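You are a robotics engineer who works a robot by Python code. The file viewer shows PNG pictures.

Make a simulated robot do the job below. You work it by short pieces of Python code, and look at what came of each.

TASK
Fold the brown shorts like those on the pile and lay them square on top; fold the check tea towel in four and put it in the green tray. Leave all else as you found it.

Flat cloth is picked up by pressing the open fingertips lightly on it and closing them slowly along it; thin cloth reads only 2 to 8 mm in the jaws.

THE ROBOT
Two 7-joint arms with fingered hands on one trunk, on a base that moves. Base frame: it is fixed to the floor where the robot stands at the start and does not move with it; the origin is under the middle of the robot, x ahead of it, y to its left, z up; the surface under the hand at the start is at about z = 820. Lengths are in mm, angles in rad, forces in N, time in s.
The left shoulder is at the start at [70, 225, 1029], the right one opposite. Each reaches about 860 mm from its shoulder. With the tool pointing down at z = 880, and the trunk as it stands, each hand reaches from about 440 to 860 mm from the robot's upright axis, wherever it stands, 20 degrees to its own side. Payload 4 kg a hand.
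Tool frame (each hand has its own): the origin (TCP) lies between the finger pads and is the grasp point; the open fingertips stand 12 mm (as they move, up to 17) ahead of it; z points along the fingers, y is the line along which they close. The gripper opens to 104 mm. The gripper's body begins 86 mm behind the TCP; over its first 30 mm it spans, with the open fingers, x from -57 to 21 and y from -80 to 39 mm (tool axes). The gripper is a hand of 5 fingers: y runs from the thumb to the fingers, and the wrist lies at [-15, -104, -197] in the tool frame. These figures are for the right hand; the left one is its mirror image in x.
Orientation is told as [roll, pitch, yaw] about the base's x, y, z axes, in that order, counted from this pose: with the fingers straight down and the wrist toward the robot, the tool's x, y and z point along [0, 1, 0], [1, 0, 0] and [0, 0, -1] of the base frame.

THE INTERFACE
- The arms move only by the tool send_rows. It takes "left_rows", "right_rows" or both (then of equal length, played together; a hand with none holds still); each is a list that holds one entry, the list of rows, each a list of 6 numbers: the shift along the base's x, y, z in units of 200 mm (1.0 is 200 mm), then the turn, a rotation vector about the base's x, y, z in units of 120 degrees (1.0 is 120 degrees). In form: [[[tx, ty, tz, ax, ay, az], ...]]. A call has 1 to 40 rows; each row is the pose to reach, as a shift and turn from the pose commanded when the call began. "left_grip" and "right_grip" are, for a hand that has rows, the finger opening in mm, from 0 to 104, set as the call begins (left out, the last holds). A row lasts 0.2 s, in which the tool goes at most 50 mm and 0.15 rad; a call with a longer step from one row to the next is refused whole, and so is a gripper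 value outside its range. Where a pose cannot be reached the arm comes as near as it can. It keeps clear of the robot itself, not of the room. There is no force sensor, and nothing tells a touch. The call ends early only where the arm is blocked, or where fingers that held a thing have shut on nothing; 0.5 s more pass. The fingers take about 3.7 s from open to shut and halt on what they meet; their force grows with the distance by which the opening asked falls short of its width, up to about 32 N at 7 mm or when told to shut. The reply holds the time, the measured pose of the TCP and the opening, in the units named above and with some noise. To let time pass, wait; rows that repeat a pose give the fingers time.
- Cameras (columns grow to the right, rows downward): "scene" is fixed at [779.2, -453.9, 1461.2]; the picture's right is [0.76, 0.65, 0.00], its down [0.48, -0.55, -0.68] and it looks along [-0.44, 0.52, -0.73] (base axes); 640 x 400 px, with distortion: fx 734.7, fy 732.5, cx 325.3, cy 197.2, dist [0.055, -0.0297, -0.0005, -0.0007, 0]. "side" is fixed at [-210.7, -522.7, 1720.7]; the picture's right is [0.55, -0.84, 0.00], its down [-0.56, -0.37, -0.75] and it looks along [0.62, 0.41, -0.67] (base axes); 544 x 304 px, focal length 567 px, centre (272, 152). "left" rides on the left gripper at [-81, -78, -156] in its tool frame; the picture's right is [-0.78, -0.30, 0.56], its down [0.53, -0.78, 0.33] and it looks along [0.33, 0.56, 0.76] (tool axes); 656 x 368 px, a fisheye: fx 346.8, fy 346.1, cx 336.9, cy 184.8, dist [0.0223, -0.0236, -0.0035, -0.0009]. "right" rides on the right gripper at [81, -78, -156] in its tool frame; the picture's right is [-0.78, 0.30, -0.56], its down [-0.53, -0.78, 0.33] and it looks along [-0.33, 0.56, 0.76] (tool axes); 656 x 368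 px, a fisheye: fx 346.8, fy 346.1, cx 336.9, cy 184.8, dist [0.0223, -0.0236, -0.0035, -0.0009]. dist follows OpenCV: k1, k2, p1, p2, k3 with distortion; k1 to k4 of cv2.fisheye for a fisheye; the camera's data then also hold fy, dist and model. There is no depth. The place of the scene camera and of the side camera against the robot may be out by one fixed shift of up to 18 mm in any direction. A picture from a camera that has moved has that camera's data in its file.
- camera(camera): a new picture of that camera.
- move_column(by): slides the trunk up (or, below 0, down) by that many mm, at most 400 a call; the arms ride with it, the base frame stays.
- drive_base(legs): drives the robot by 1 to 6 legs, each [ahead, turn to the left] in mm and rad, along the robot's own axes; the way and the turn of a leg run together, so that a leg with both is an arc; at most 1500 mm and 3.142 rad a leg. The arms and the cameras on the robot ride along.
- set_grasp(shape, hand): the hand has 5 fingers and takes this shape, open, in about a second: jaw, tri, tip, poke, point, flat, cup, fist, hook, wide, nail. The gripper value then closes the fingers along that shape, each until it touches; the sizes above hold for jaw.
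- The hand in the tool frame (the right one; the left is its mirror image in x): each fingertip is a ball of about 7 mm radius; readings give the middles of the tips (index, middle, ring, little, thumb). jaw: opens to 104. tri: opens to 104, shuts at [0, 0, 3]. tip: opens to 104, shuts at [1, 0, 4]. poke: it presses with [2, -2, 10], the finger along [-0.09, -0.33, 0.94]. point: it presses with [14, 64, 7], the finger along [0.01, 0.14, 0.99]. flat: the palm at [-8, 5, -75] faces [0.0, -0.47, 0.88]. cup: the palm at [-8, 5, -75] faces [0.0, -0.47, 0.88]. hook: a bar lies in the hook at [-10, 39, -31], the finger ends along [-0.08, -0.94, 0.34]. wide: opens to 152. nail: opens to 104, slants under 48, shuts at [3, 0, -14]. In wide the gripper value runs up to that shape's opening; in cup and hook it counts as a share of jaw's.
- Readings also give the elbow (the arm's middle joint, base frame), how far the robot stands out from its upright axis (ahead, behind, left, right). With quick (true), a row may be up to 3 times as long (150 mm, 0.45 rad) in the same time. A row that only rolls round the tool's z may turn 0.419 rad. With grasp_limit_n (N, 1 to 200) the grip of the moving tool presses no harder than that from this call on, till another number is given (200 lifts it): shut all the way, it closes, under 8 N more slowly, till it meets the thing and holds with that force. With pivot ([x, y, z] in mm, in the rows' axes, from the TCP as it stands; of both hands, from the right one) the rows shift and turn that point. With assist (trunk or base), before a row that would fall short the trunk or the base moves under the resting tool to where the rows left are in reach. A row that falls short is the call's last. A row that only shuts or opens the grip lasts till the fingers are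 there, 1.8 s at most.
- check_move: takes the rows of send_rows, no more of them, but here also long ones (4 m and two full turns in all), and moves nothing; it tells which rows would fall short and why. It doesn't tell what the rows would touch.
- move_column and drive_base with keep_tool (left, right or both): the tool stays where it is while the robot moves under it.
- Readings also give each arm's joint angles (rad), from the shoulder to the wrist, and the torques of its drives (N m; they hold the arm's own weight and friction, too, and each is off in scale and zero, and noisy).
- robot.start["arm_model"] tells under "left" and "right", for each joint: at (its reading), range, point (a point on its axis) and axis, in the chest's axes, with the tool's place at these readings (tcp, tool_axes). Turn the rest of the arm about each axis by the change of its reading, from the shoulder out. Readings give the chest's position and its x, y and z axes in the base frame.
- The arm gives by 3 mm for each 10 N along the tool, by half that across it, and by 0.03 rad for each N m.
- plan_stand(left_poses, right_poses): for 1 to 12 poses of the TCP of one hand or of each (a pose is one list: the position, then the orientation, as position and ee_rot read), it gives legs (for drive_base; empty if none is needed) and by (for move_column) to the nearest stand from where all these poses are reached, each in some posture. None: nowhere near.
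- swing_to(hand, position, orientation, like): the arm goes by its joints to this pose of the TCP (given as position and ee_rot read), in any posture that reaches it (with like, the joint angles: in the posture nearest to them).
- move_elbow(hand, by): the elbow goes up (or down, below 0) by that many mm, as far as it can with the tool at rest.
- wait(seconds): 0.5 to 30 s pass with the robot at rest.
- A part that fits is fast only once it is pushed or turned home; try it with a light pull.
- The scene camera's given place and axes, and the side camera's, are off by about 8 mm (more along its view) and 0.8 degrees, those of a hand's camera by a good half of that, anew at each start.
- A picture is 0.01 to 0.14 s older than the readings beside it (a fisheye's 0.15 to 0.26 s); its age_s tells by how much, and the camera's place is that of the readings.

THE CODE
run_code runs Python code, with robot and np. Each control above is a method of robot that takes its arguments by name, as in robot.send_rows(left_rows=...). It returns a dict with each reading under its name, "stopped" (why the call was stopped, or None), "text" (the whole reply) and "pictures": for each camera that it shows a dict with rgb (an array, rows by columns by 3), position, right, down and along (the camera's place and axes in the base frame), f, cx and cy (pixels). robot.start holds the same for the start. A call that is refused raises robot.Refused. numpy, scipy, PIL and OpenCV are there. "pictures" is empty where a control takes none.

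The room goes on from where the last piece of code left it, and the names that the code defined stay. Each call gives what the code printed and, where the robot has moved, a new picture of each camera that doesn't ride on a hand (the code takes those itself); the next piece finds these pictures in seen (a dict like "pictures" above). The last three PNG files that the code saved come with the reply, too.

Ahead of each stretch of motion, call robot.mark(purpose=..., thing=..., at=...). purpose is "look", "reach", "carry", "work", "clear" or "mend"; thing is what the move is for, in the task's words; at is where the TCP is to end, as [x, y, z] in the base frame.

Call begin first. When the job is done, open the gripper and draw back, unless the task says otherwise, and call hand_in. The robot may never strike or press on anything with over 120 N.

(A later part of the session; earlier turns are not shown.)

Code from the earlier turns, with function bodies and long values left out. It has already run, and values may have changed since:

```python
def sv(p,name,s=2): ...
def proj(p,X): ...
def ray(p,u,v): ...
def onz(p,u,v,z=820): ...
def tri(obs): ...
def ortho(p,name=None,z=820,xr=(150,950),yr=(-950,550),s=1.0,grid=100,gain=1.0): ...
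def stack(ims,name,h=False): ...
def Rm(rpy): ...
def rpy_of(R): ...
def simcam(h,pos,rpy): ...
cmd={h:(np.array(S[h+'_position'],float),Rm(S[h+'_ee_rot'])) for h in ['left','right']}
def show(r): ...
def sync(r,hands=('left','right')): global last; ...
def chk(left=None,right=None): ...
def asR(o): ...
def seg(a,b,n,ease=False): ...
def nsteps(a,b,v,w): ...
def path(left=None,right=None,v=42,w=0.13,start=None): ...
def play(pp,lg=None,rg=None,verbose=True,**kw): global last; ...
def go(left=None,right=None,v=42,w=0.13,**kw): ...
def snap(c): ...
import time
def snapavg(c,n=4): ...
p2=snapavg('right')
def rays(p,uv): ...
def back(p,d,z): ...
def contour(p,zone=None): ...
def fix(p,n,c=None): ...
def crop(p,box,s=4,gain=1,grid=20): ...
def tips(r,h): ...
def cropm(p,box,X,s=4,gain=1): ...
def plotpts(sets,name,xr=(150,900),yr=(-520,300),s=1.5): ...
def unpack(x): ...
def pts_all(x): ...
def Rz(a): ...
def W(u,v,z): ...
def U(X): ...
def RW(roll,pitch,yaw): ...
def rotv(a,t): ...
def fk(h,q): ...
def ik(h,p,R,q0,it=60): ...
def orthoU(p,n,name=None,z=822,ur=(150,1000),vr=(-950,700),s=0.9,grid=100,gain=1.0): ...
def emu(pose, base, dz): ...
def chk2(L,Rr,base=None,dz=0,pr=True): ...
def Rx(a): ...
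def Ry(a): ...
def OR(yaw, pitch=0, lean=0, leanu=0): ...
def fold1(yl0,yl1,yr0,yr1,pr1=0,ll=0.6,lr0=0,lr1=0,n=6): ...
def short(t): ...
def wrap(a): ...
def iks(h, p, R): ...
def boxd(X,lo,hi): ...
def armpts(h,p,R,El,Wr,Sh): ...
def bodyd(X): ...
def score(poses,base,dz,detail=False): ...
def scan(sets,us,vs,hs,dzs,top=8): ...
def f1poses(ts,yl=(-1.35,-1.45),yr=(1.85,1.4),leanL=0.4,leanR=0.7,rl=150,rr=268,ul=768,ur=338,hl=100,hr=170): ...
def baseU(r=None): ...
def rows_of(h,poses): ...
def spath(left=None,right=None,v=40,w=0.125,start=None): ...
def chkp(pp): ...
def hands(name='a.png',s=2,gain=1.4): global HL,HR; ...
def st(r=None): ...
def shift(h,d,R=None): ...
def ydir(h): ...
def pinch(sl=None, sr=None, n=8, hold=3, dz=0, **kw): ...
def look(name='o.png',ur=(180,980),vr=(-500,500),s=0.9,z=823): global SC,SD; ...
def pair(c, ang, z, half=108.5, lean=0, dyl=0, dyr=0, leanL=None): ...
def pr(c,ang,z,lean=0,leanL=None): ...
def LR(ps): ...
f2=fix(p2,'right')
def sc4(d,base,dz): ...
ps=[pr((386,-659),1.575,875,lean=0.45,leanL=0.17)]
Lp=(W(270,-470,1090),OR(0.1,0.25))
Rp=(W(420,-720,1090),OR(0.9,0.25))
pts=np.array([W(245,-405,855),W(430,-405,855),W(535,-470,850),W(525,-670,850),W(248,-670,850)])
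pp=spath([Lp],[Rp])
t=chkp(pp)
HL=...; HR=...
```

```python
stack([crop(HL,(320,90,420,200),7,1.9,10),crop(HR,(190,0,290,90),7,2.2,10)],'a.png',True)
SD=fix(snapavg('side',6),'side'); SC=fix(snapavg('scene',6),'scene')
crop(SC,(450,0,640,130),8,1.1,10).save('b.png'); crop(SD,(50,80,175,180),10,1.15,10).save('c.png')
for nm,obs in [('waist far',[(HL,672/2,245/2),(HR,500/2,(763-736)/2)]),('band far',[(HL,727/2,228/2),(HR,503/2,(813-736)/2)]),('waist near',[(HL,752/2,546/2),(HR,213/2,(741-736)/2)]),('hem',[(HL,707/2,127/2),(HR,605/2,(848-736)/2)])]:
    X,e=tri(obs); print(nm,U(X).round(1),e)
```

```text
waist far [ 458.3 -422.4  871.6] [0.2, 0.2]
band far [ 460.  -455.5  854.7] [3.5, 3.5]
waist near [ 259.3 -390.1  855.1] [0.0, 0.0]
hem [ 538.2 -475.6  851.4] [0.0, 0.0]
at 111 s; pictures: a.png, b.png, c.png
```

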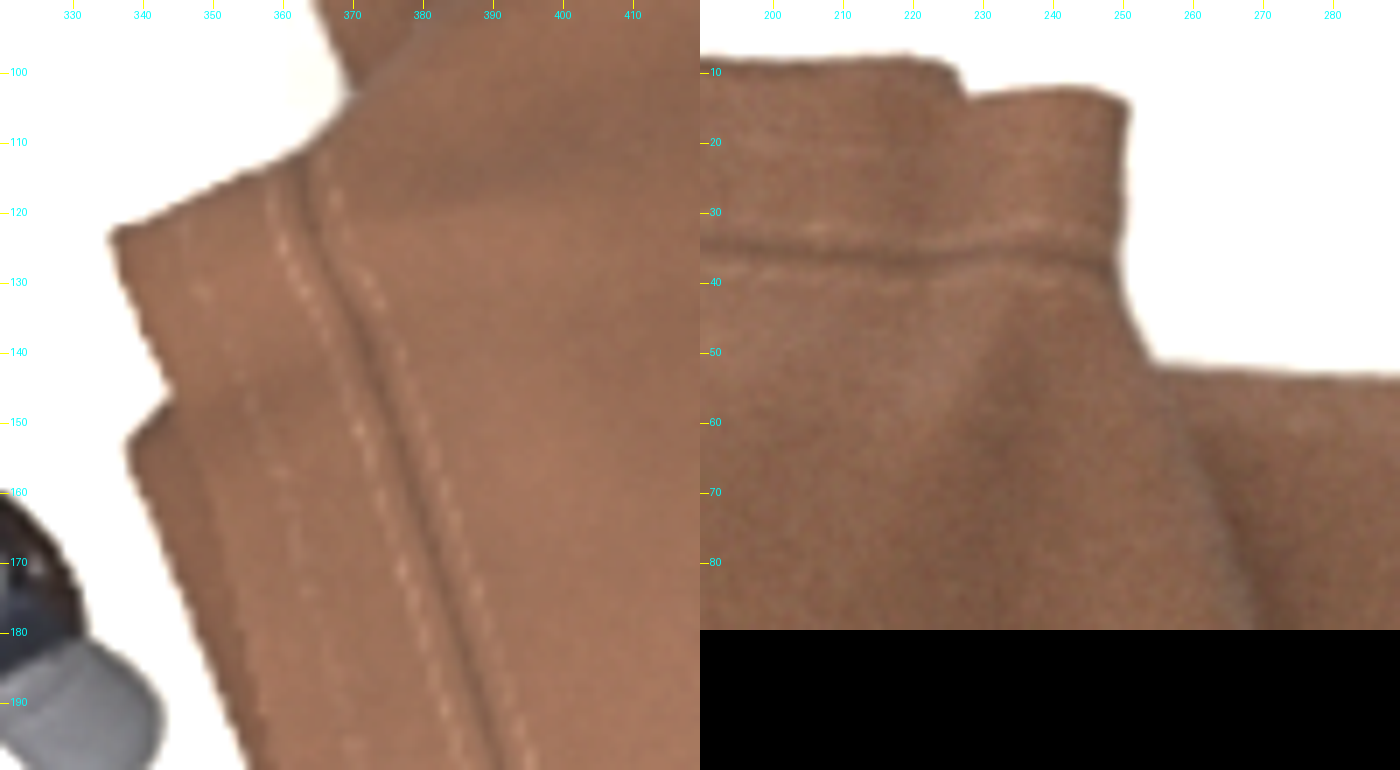

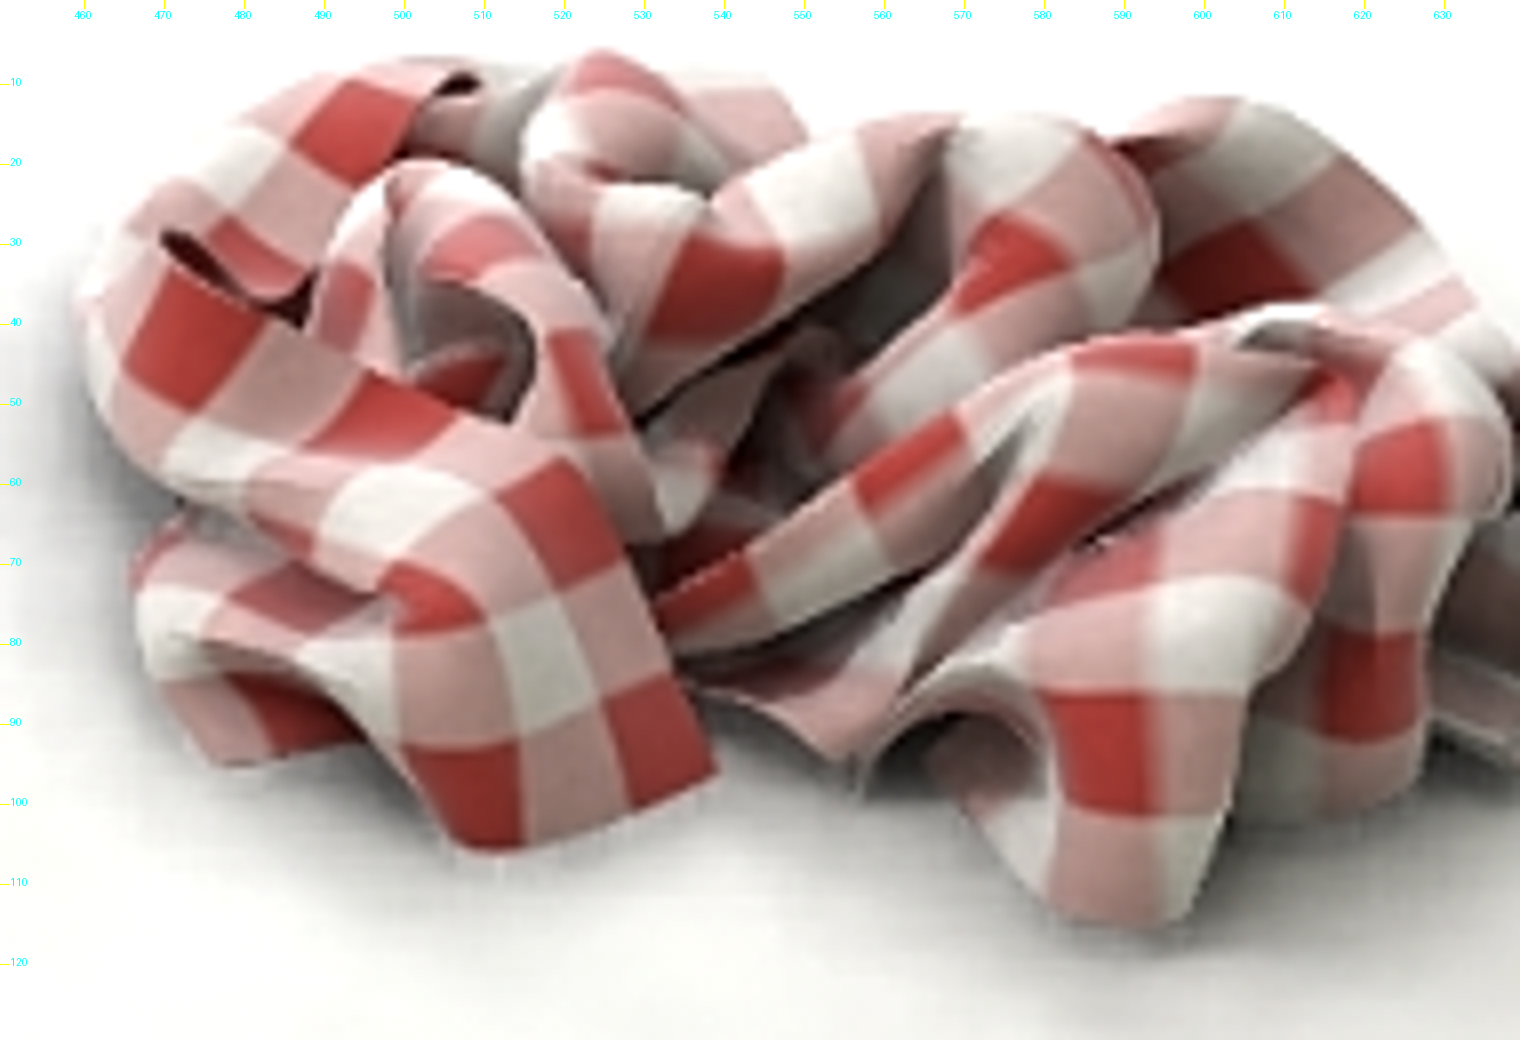

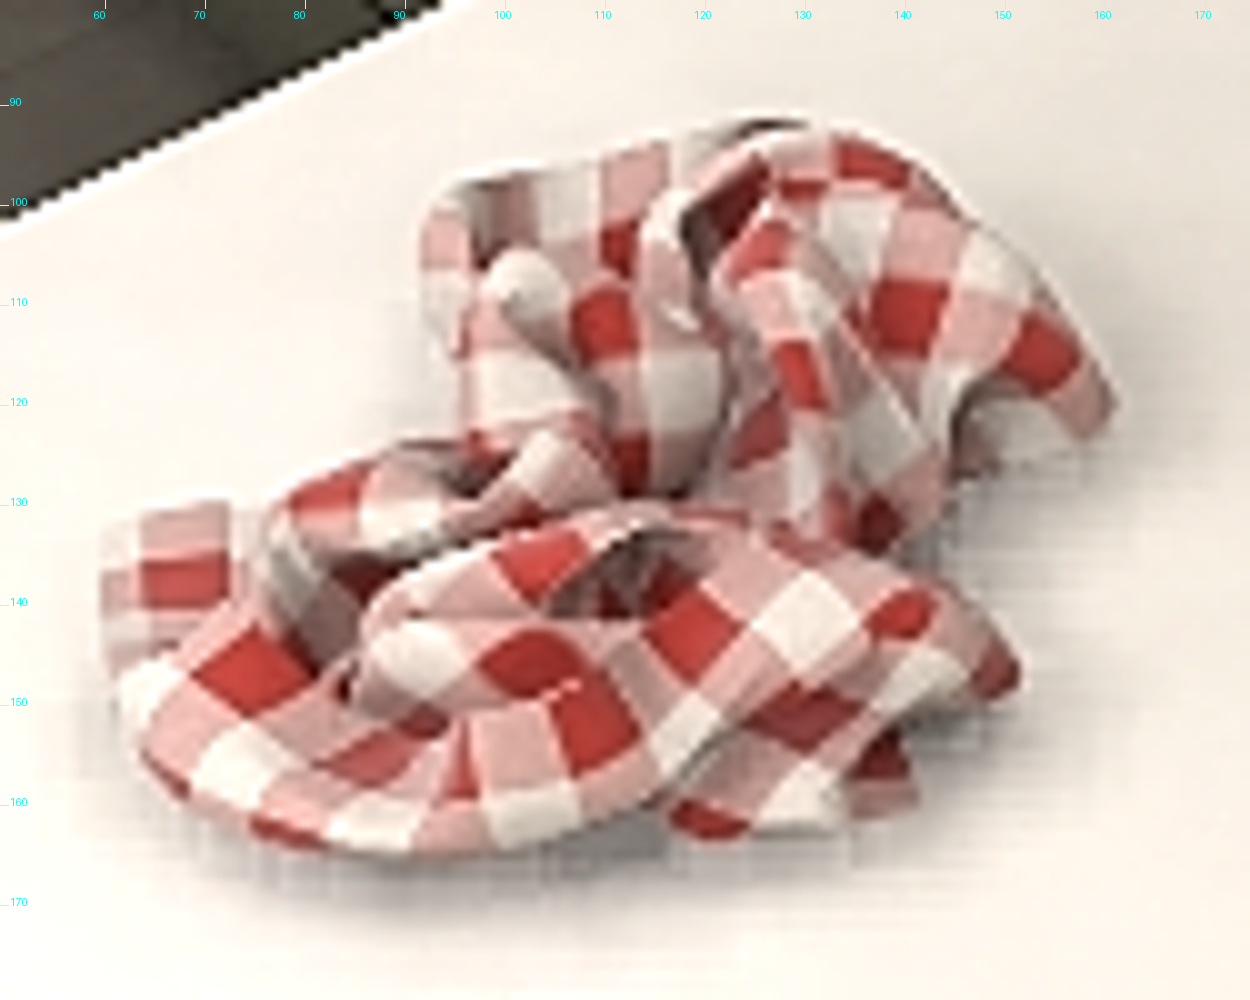

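```python
for nm,obs in [('A',[(SC,539.3,96),(SD,147,138)]),('A2',[(SC,539.3,96),(SD,152,147)]),('B',[(SC,546,10.3),(SD,60,131)]),('C',[(SC,477,95),(SD,141.5,160)]),('D',[(SC,597,114),(SD,161,120)])]:
    X,e=tri(obs); print(nm,U(X).round(1),e)
b=baseU(); tgt=(-60,290); hd=np.arctan2(tgt[1]-b[1],tgt[0]-b[0]); dist=np.hypot(tgt[1]-b[1],tgt[0]-b[0])
robot.mark(purpose='reach',thing='check tea towel',at=list(map(float,W(420,380,900))))
r=robot.drive_base(legs=[[0,float(hd-b[2])],[float(dist),0],[0,float(0.15-hd)]]); sync(r); show(r); print(baseU()); st()
time.sleep(.4); hands(gain=1.15)
```

```text
A [446.3 383.6 822. ] [2.7, 2.7]
A2 [445.5 375.2 812.9] [15.2, 15.2]
B [317.6 559.6 818.4] [2.6, 2.6]
C [388.9 329.2 818.9] [0.0, 0.0]
D [515.2 415.2 819.8] [2.3, 2.3]
left [423.2, 454.0, 1089.0] [-0.002, 0.25, -0.333] grip 59.5 q [1.761, 0.89, -1.796, 2.197, 1.281, -1.22, 1.04] elb [274.0, 775.0, 1346.0]
right [455.1, 163.7, 1090.2] [-0.002, 0.253, 0.466] grip 58.6 q [1.119, 0.771, -1.026, 2.063, 1.127, -1.6, 0.658] elb [283.0, -137.0, 1209.0]
t 123.5 stopped None base [-10.4, 308.5, 0.002] chest [-15.3, 306.4, 1308.1]
(np.float64(-62.8), np.float64(302.2), np.float64(0.173))
left U [ 339.7  519.4 1089. ] grip 59.5 tipsU [[373.6, 508.1, 1075.9], [376.5, 524.7, 1076.1], [303.0, 526.3, 1095.7]] tq [14.61, -0.25, 5.81, -0.32, -0.47, 0.67, 0.12]
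right U [ 420.6  238.8 1090.2] grip 58.6 tipsU [[444.3, 264.2, 1077.3], [454.9, 250.9, 1076.9], [391.1, 217.6, 1096.8]] tq [9.97, 1.15, 5.49, 1.6, -0.21, 0.27, 0.02]
at 123 s; pictures: scene, side, a.png
```

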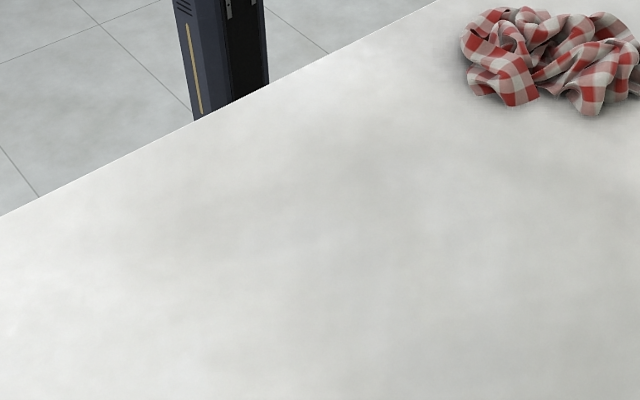

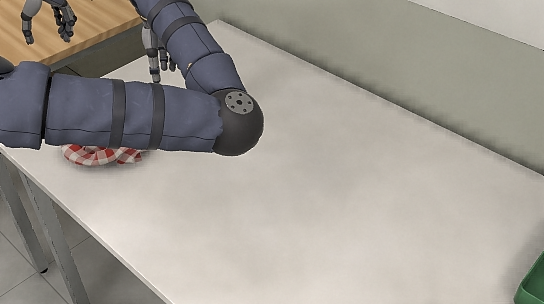

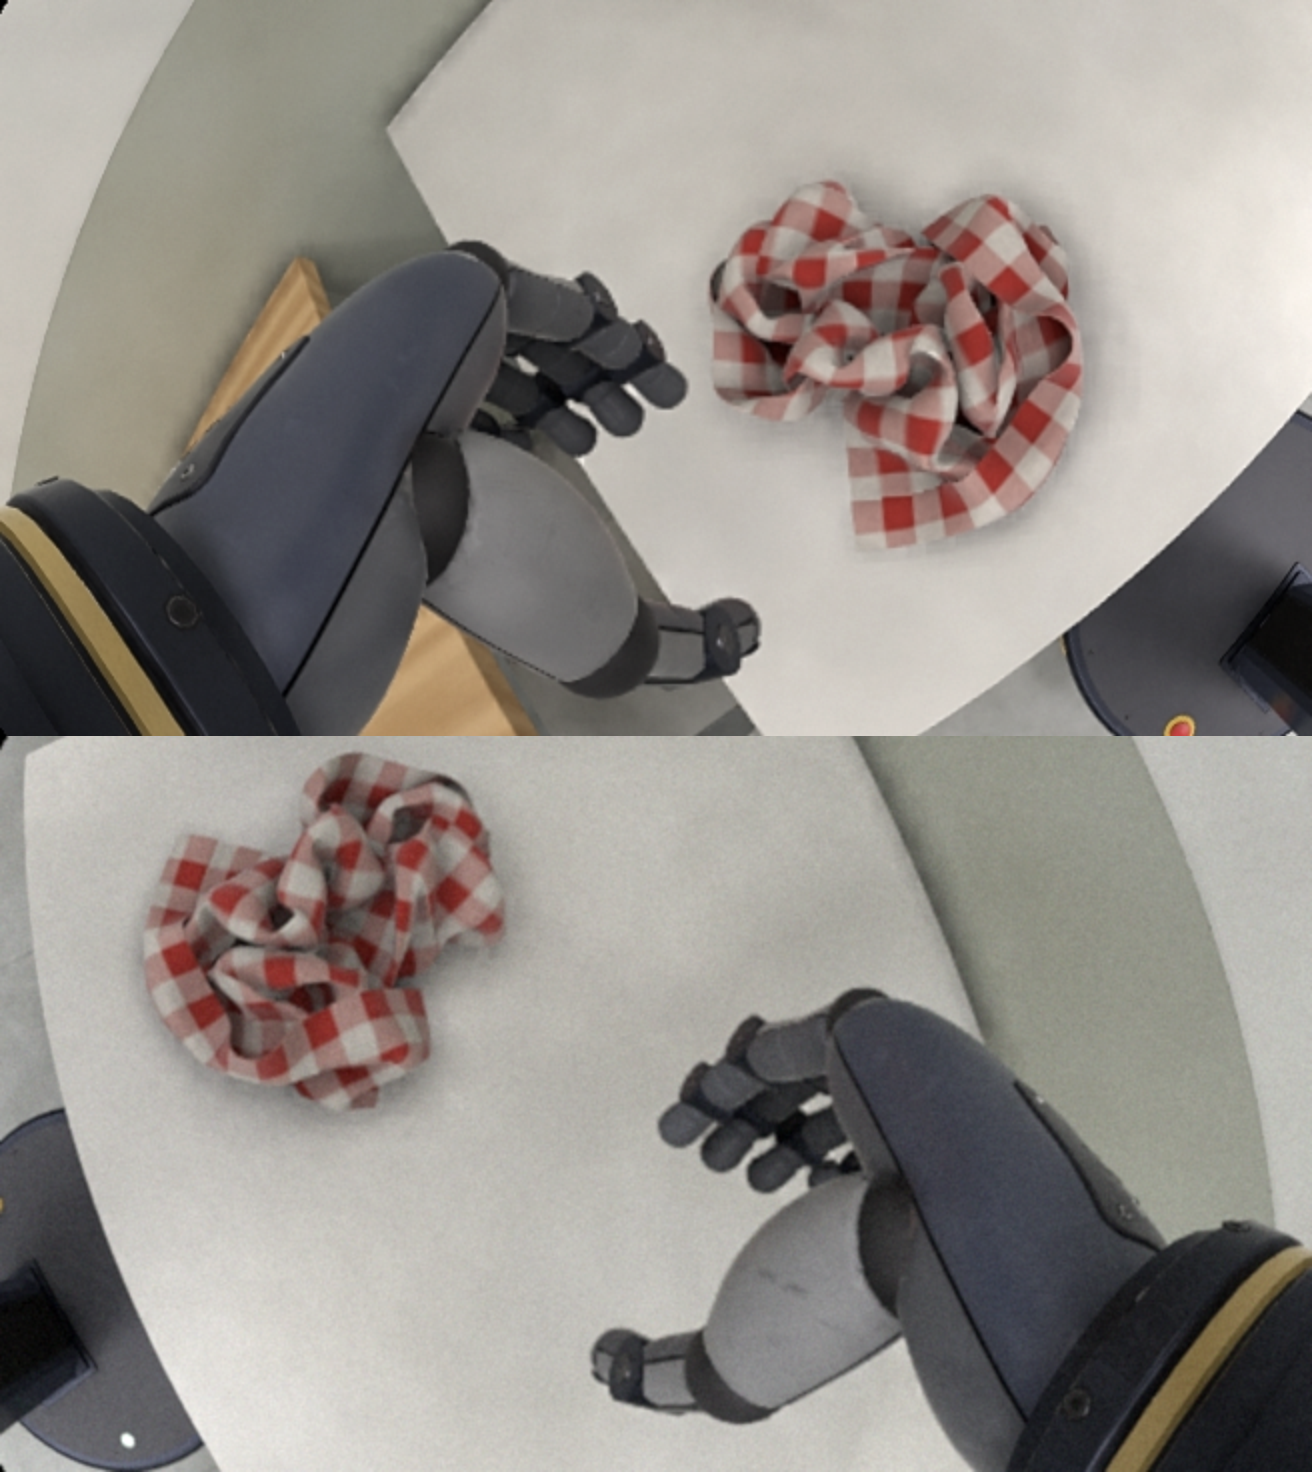

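```python
TL=fix(snapavg('left',10),'left'); TR=fix(snapavg('right',10),'right')
crop(TL,(345,80,555,290),6,1.5,10).save('a.png'); crop(TR,(60,0,265,200),6,1.6,10).save('b.png')
kw=dict(z=830,ur=(230,570),vr=(300,640),s=2.5,grid=50,gain=1.4)
stack([orthoU(TL,'left',**kw),orthoU(TR,'right',**kw)],'c.png',True)
```

```text
at 123 s; pictures: a.png, b.png, c.png
```

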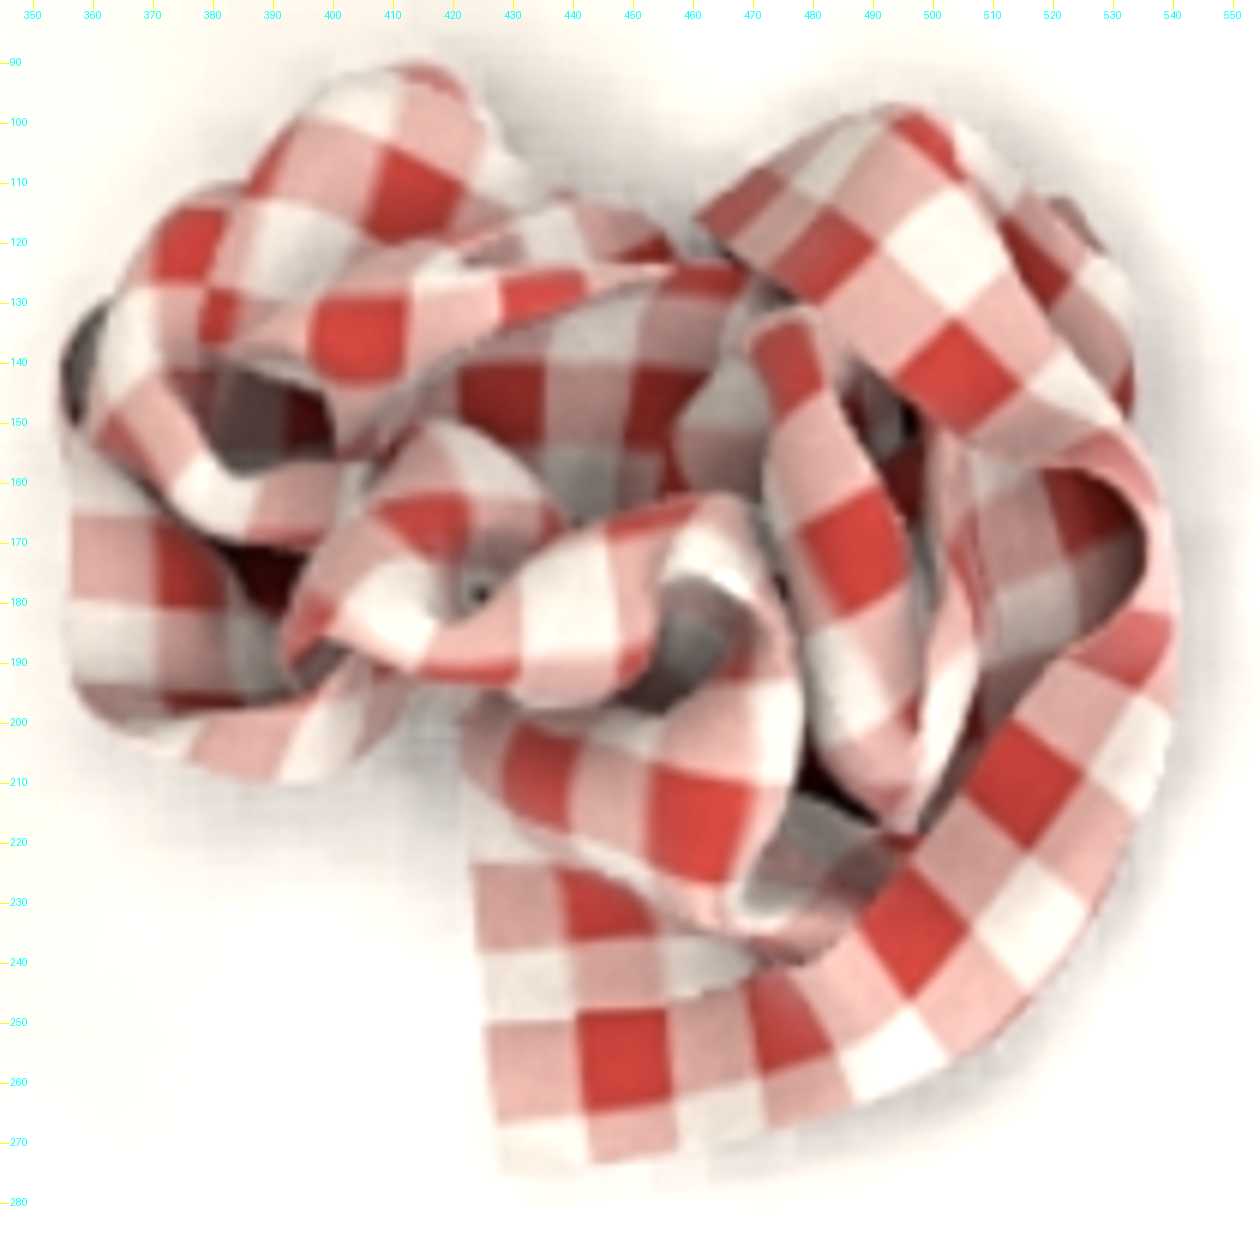

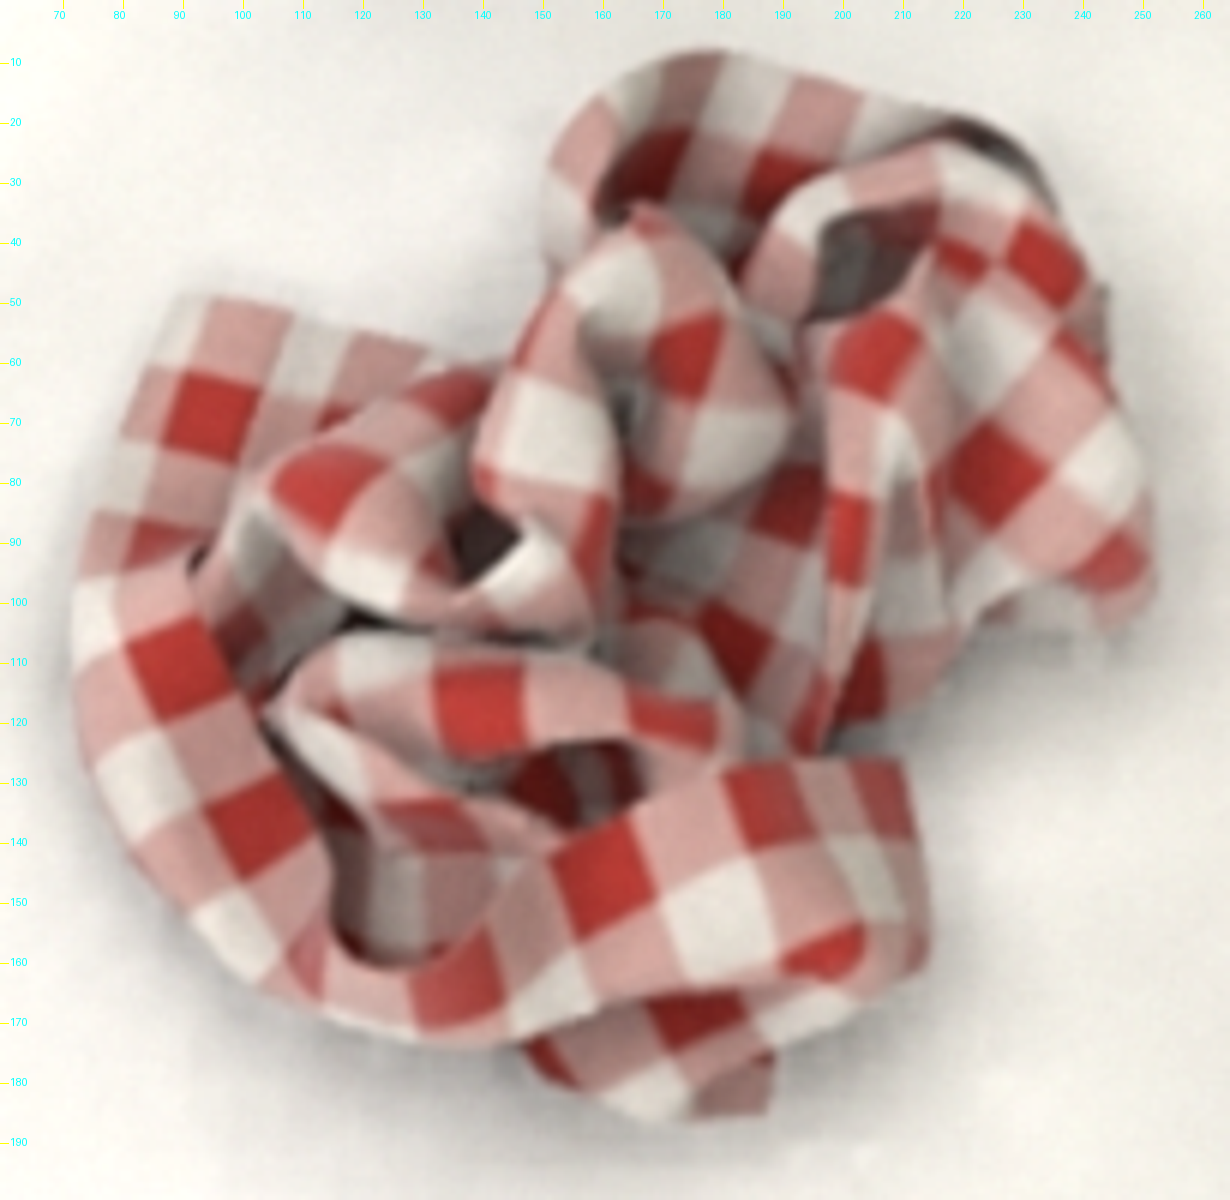

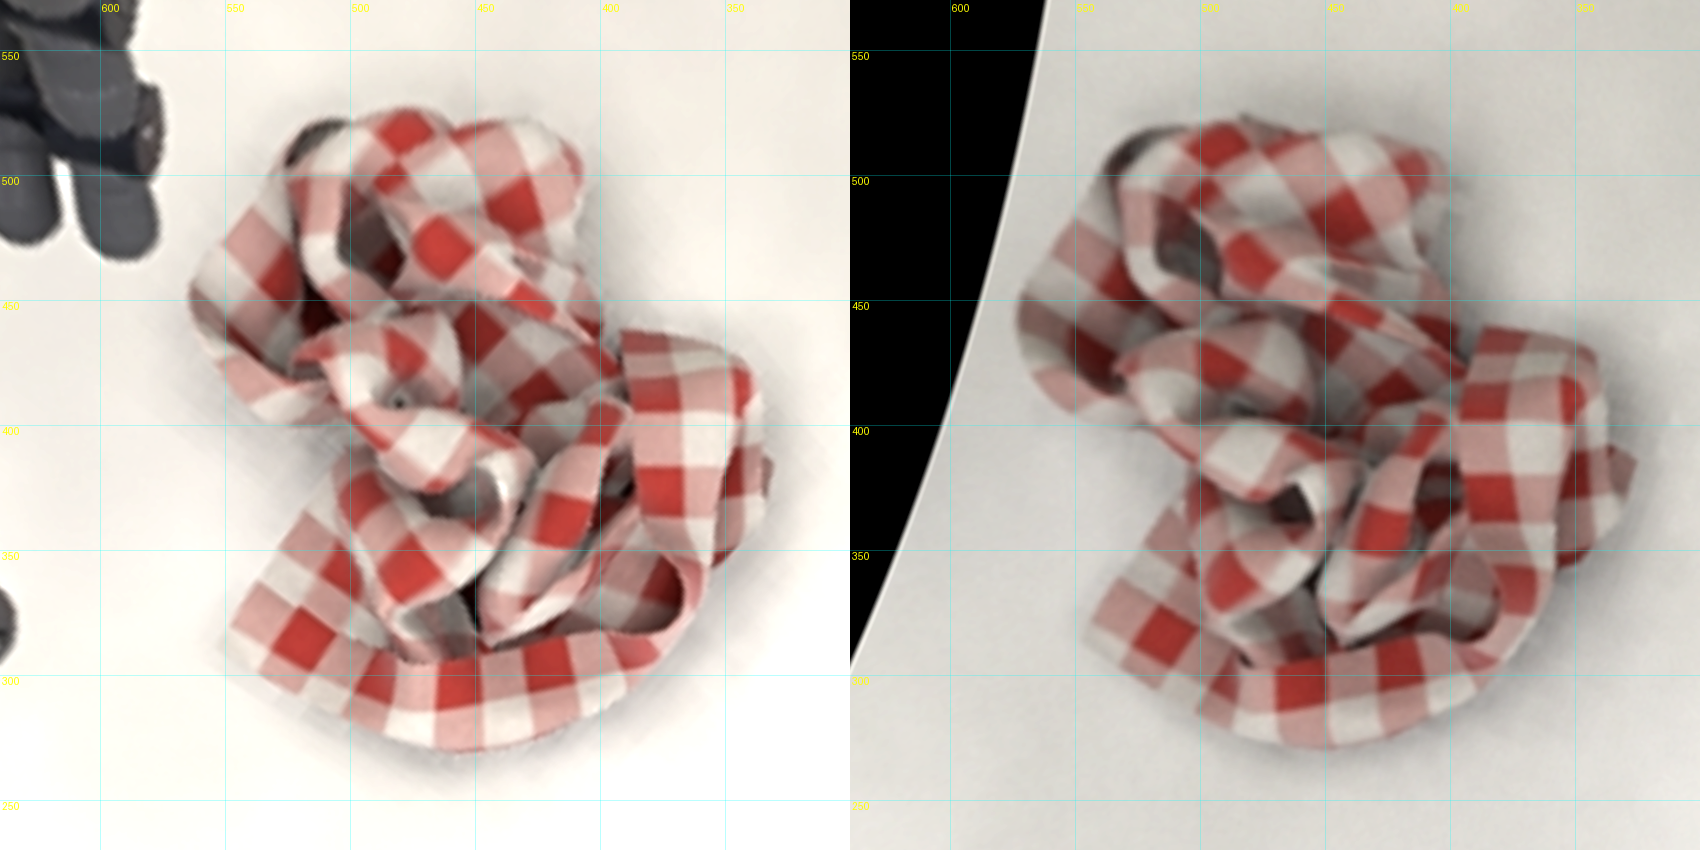

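```python
EL=[(425,250),(440.5,248.5),(455.5,247),(468.5,243),(477,241),(487.5,233),(495.5,223),(504,212),(514,199)]
ER=[(108,52),(103,64),(99.5,76),(95,88),(91,94),(93,102),(99,115),(106,128),(113,139)]
for i,(a,b_) in enumerate(zip(EL,ER)):
    X,e=tri([(TL,*a),(TR,*b_)]); print(i,U(X).round(1),e)
print('outer row of the red checks')
for a,b_ in [((442.5,265),(89,61)),((457,262),(86,73)),((471.5,259),(83,85)),((484,255),(80,96)),((496,246),(81,107)),((505,235),(87,120))]:
    X,e=tri([(TL,*a),(TR,*b_)]); print(U(X).round(1),e)
print('A end')
for nm,a,b_,c in [('A',(460.5,116),(209,126),(539.3,96)),('1',(466,121),(201,126),(533,84)),('2',(473,125),(191,126),(527,70)),('3',(480.5,130),(180,128),(520,57)),('4',(493,142),(164,135),(509,52)),('5',(504,152),(151,143),(496,46)),('r3 in',(491,120),(183,142),(511,62)),('r1 in',(475,111),(212,139),(527,101)),('r33',(504,106),(203,153),(510,78))]:
    X,e=tri([(TL,*a),(TR,*b_),(SC,*c)]); print(nm,U(X).round(1),e)
stack([crop(TL,(415,215,505,285),10,1.45,10),crop(TR,(65,40,135,115),10,1.55,10)],'a.png',True)
```

```text
0 [339.2 539.6 817.8] [0.7, 0.7]
1 [328.3 522.3 820.4] [0.2, 0.2]
2 [318.8 506.6 819.3] [1.0, 1.0]
3 [310.6 489.7 824.9] [0.4, 0.4]
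4 [304.9 479.  835.2] [0.9, 0.9]
5 [304.9 463.3 844.2] [0.2, 0.2]
6 [307.7 448.7 832.6] [0.2, 0.2]
7 [311.4 432.2 823.4] [0.1, 0.1]
8 [315.6 413.2 828.9] [0.8, 0.8]
outer row of the red checks
[310.  532.5 823.5] [0.2, 0.2]
[302.1 515.8 824.1] [0.4, 0.4]
[294.2 499.3 825.7] [1.0, 1.0]
[287.9 483.8 830.3] [0.6, 0.6]
[287.  465.4 838. ] [0.6, 0.6]
[289.8 449.1 829.9] [0.4, 0.4]
A end
A [442.2 390.4 818.4] [0.5, 0.8, 1.3]
1 [428.7 391.  829.9] [0.9, 0.9, 0.7]
2 [414.1 390.9 844.8] [1.1, 0.3, 1.0]
3 [399.2 390.1 857.6] [0.6, 0.7, 1.2]
4 [379.3 389.6 854.8] [1.2, 1.5, 2.7]
5 [360.9 386.6 855. ] [0.7, 1.9, 1.3]
r3 in [398.3 372.8 857.7] [0.6, 1.8, 1.6]
r1 in [437.2 372.  816.4] [3.6, 2.6, 1.3]
r33 [411.4 351.3 850.7] [10.3, 4.6, 5.9]
at 123 s; pictures: a.png
```

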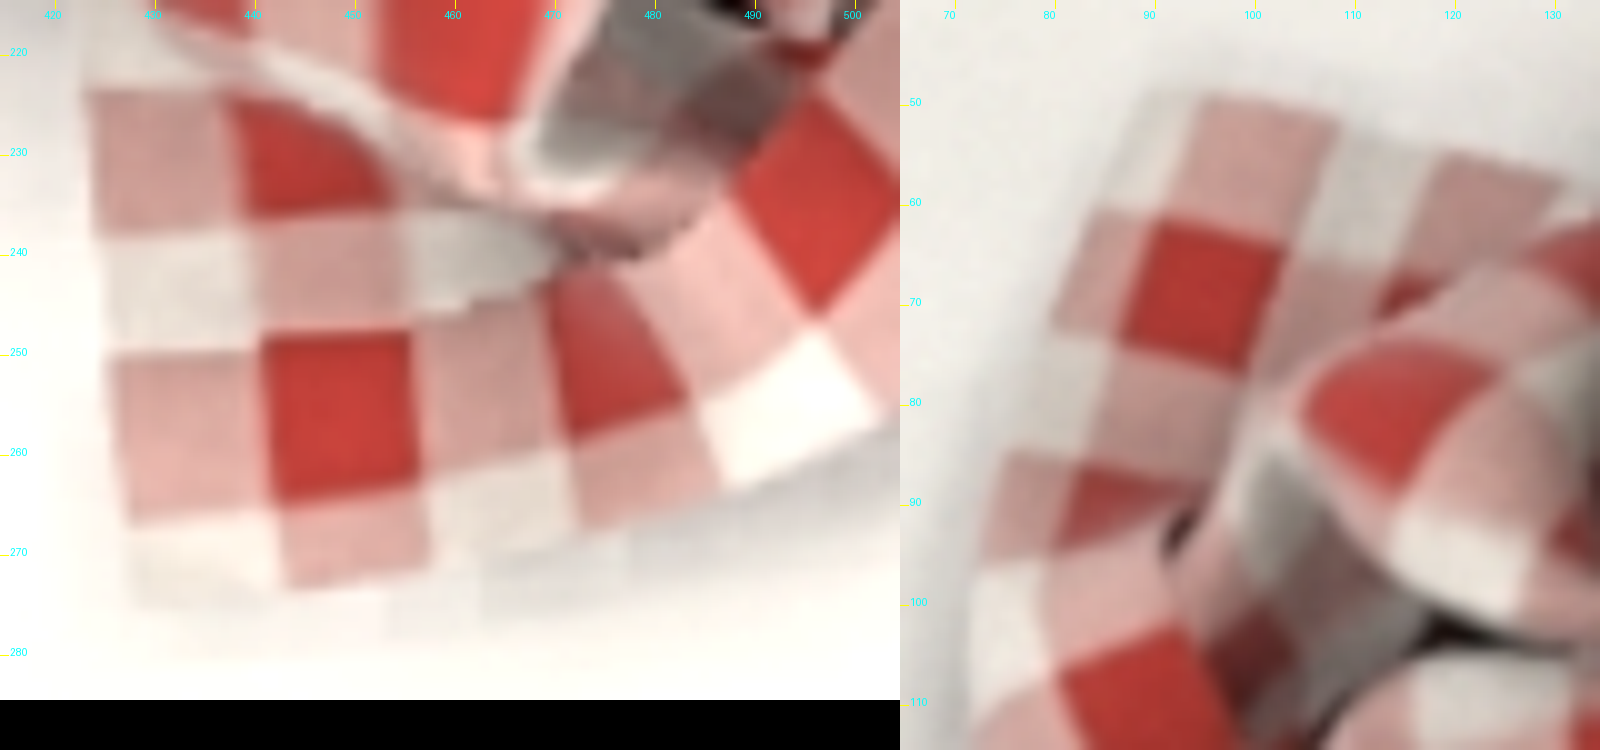

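```python
robot.mark(purpose='reach',thing='check tea towel, red corner',at=list(map(float,W(438,375,831))))
r=robot.drive_base(legs=[[-120,0]]); sync(r); print(baseU()); st()
Ra=[(W(400,320,980),OR(0.3,0.08)),(W(438,372,900),OR(0.0)),(W(438,375,875),OR(0.0))]
La=[(W(260,560,1060),OR(-0.2,0.2)),(W(270,600,1020),OR(-0.35,0.15)),(W(272,605,1010),OR(-0.4,0.15))]
pp=spath(La,Ra,v=32); t=chkp(pp); print(t)
if t.startswith('every'):
    r=play(pp,lg=60,rg=42); st(); time.sleep(.4); hands(gain=1.2)
```

```text
(np.float64(-190.6), np.float64(277.7), np.float64(0.171))
left U [ 218.1  498.1 1090. ] grip 59.5 tipsU [[252.0, 486.8, 1077.0], [254.9, 503.5, 1077.2], [181.3, 505.0, 1096.6]] tq [15.29, -0.85, 6.1, -0.63, -0.59, 0.61, 0.2]
right U [ 299.3  217.4 1091.1] grip 58.6 tipsU [[322.9, 242.9, 1078.3], [333.6, 229.6, 1077.9], [269.8, 196.1, 1097.6]] tq [9.56, 0.96, 5.67, 1.83, -0.26, 0.36, 0.12]
every row is in reach
left [373.1, 549.7, 1009.9] [-0.002, 0.15, -0.574] grip 59.5 q [1.574, 1.077, -1.855, 1.909, 1.307, -0.831, 0.354] elb [106.0, 812.0, 1304.0]
right [497.6, 294.4, 873.9] [0.007, 0.002, -0.173] grip 40.3 q [0.918, 0.133, -1.26, 1.147, 0.293, -1.222, 1.26] elb [199.0, 56.0, 1113.0]
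t 128.3 stopped None base [-140.4, 306.1, -0.0] chest [-136.6, 305.6, 1308.3]
left U [ 274.1  605.2 1009.9] grip 59.5 tipsU [[305.3, 585.7, 1000.4], [312.1, 601.2, 1000.6], [239.6, 620.9, 1012.8]] tq [15.38, 0.8, 6.74, -0.1, -0.11, 0.92, 0.1]
right U [440.2 374.8 873.9] grip 40.3 tipsU [[468.5, 381.4, 870.1], [468.8, 364.1, 869.1], [410.8, 374.9, 870.4]] tq [11.93, -1.94, 4.43, 4.26, -0.42, 0.15, -0.01]
at 128 s; pictures: scene, side, a.png
```

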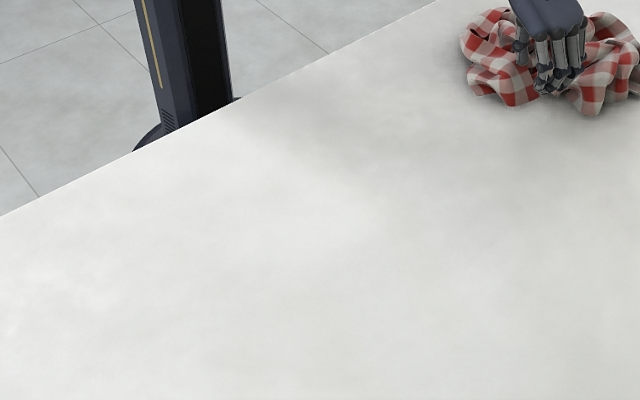

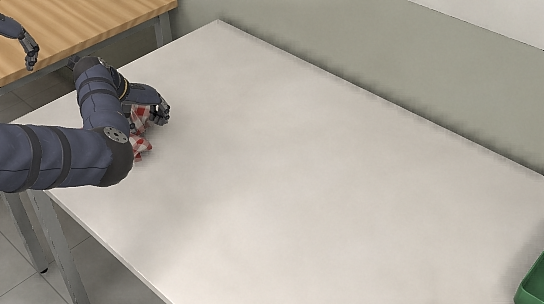

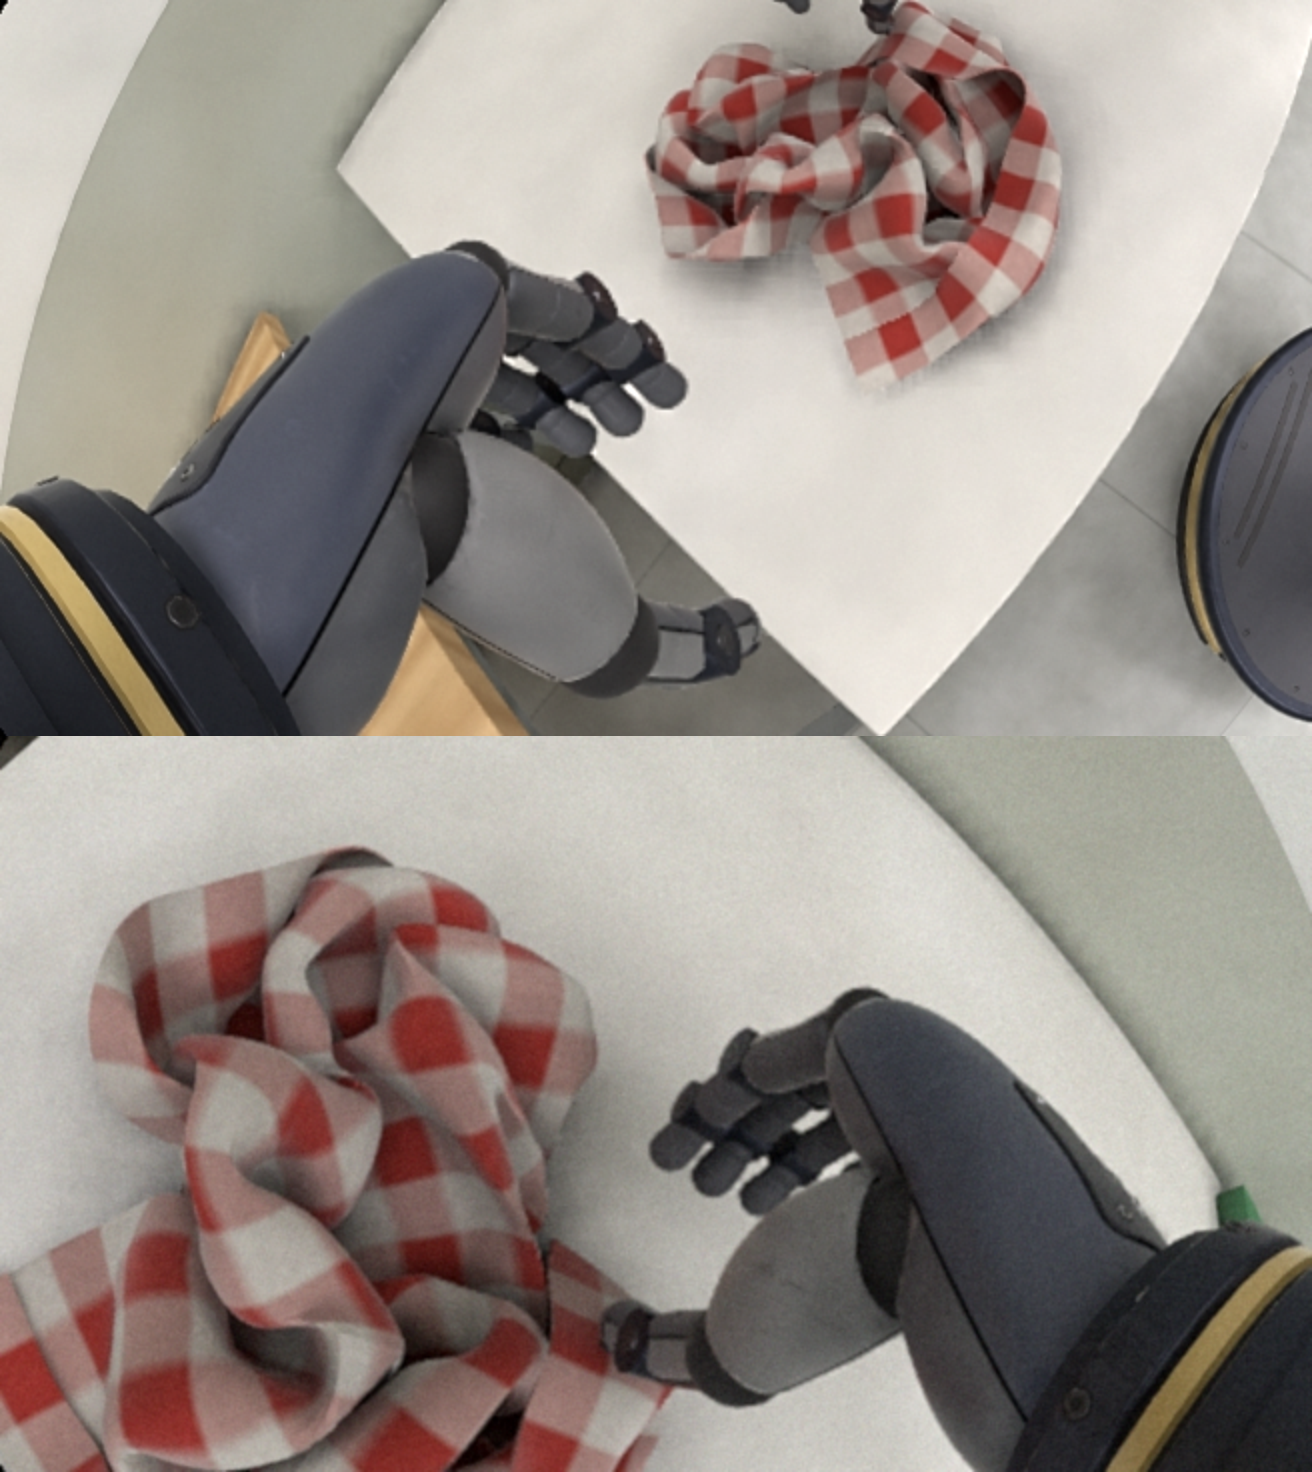

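```python
r=go(right=[(W(440,375,845),OR(0)),(W(441,375,830),OR(0))],v=9,verbose=False); st(); time.sleep(.4)
HL=fix(snap('left'),'left'); HR=fix(snapavg('right'),'right'); SC=fix(snapavg('scene'),'scene')
stack([crop(HR,(200,150,420,368),4,1.7,20),crop(SC,(460,0,620,140),6,1.3,20)],'a.png',True)
```

```text
left U [ 273.3  605.1 1010.3] grip 59.5 tipsU [[304.5, 585.6, 1000.8], [311.3, 601.1, 1001.1], [238.8, 620.8, 1013.1]] tq [14.73, -0.13, 6.7, 0.34, -0.24, 0.89, 0.16]
right U [443.  375.7 832.9] grip 40.8 tipsU [[471.3, 382.3, 829.1], [471.6, 365.0, 828.0], [413.6, 375.8, 829.4]] tq [9.91, -1.6, 2.65, 3.24, -0.09, 0.02, -0.06]
at 130 s; pictures: scene, side, a.png
```

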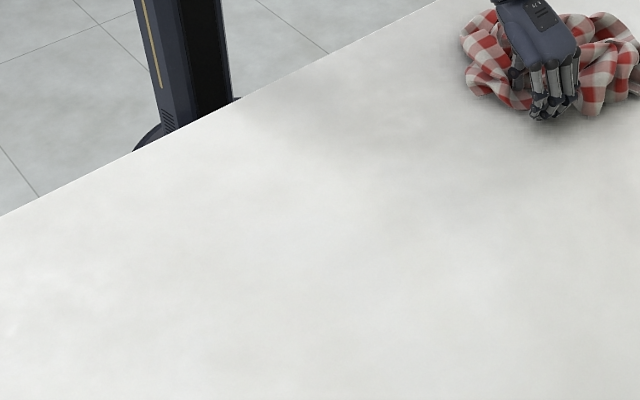

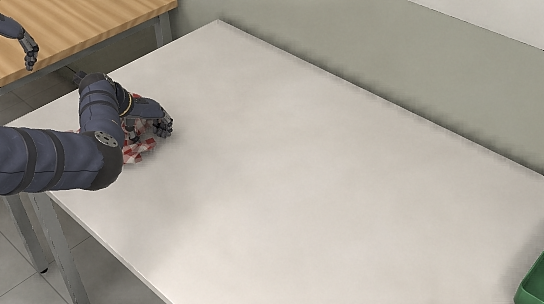

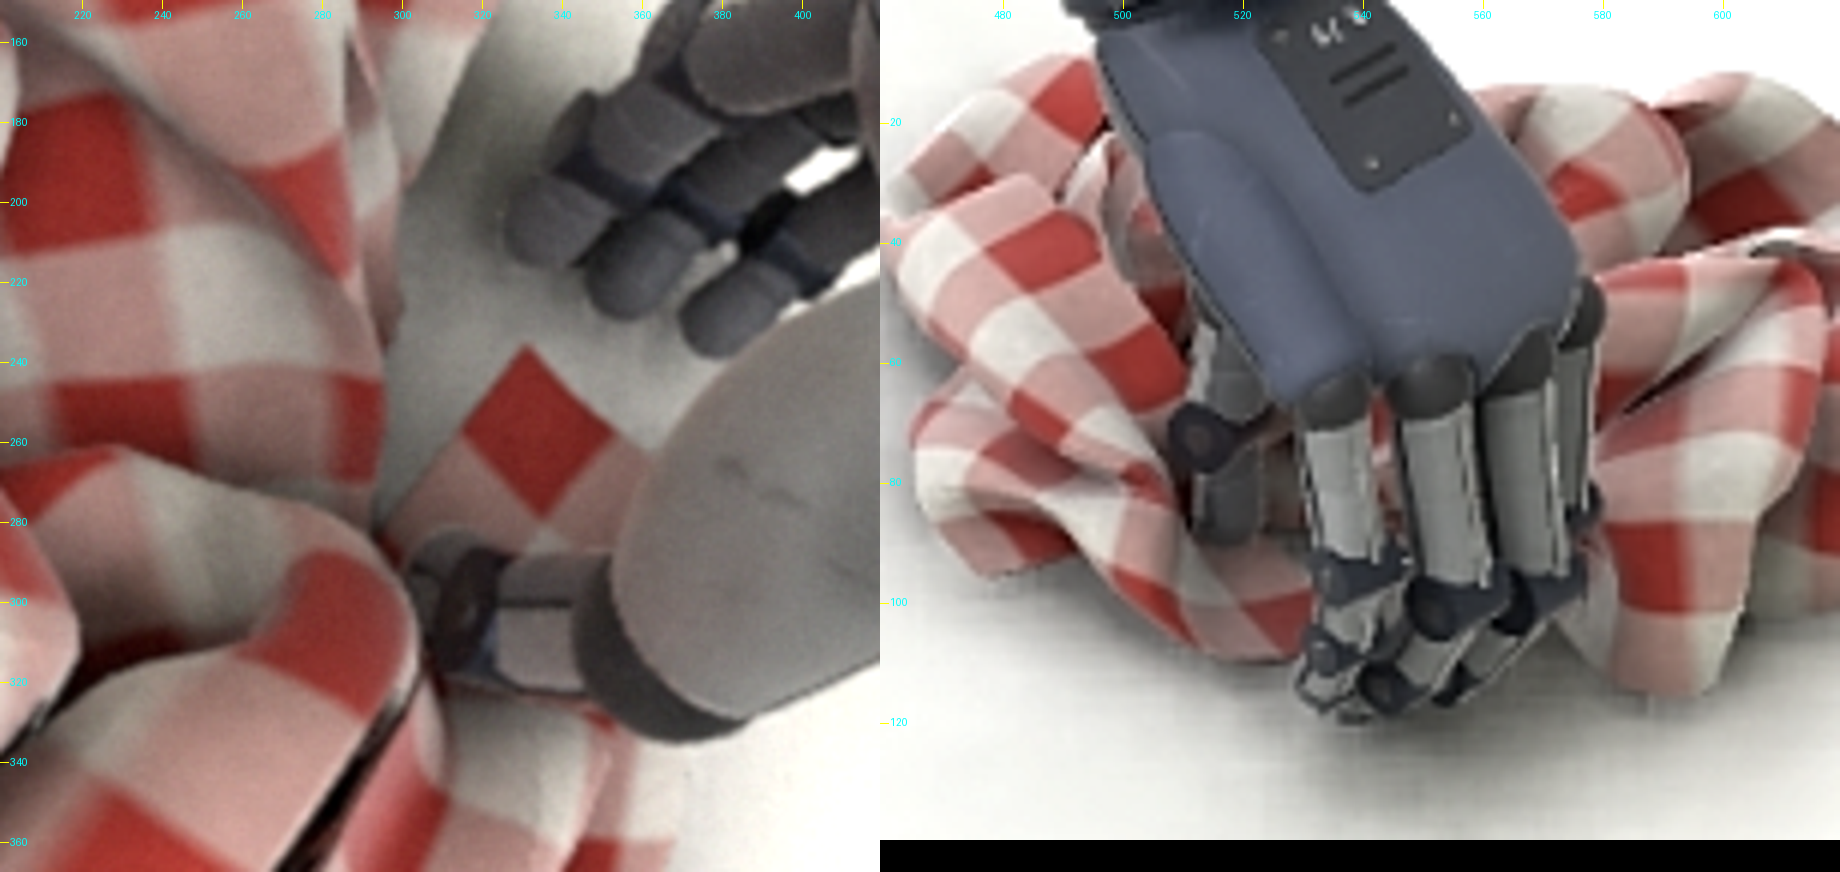

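```python
r=pinch(sr=-6,n=8,hold=3); st()
robot.mark(purpose='work',thing='check tea towel, draw the edge out of the heap',at=list(map(float,W(250,300,1090))))
r=go(right=[shift('right',[-5,-10,50])],v=14,verbose=False); st(); time.sleep(.4); hands(gain=1.3)
```

```text
left U [ 273.9  605.  1010.4] grip 59.5 tipsU [[305.2, 585.4, 1000.9], [311.9, 600.9, 1001.2], [239.4, 620.6, 1013.2]] tq [15.19, 0.42, 6.37, 0.08, -0.19, 0.9, 0.12]
right U [438.2 375.7 832.4] grip 0.0 tipsU [[437.5, 381.9, 829.4], [441.5, 363.0, 828.3], [436.5, 373.5, 830.8]] tq [8.75, -1.78, 2.81, 2.88, 0.06, -0.43, -0.11]
left U [ 274.3  604.8 1010.4] grip 59.5 tipsU [[305.5, 585.3, 1000.9], [312.3, 600.8, 1001.2], [239.7, 620.5, 1013.2]] tq [15.11, 0.8, 6.68, 0.1, -0.25, 0.91, 0.13]
right U [431.9 364.4 879.8] grip 0.0 tipsU [[431.3, 370.6, 876.8], [435.2, 353.1, 875.2], [430.9, 362.0, 878.8]] tq [11.47, -1.78, 4.66, 3.57, -0.42, 0.1, -0.07]
at 135 s; pictures: scene, side, a.png
```

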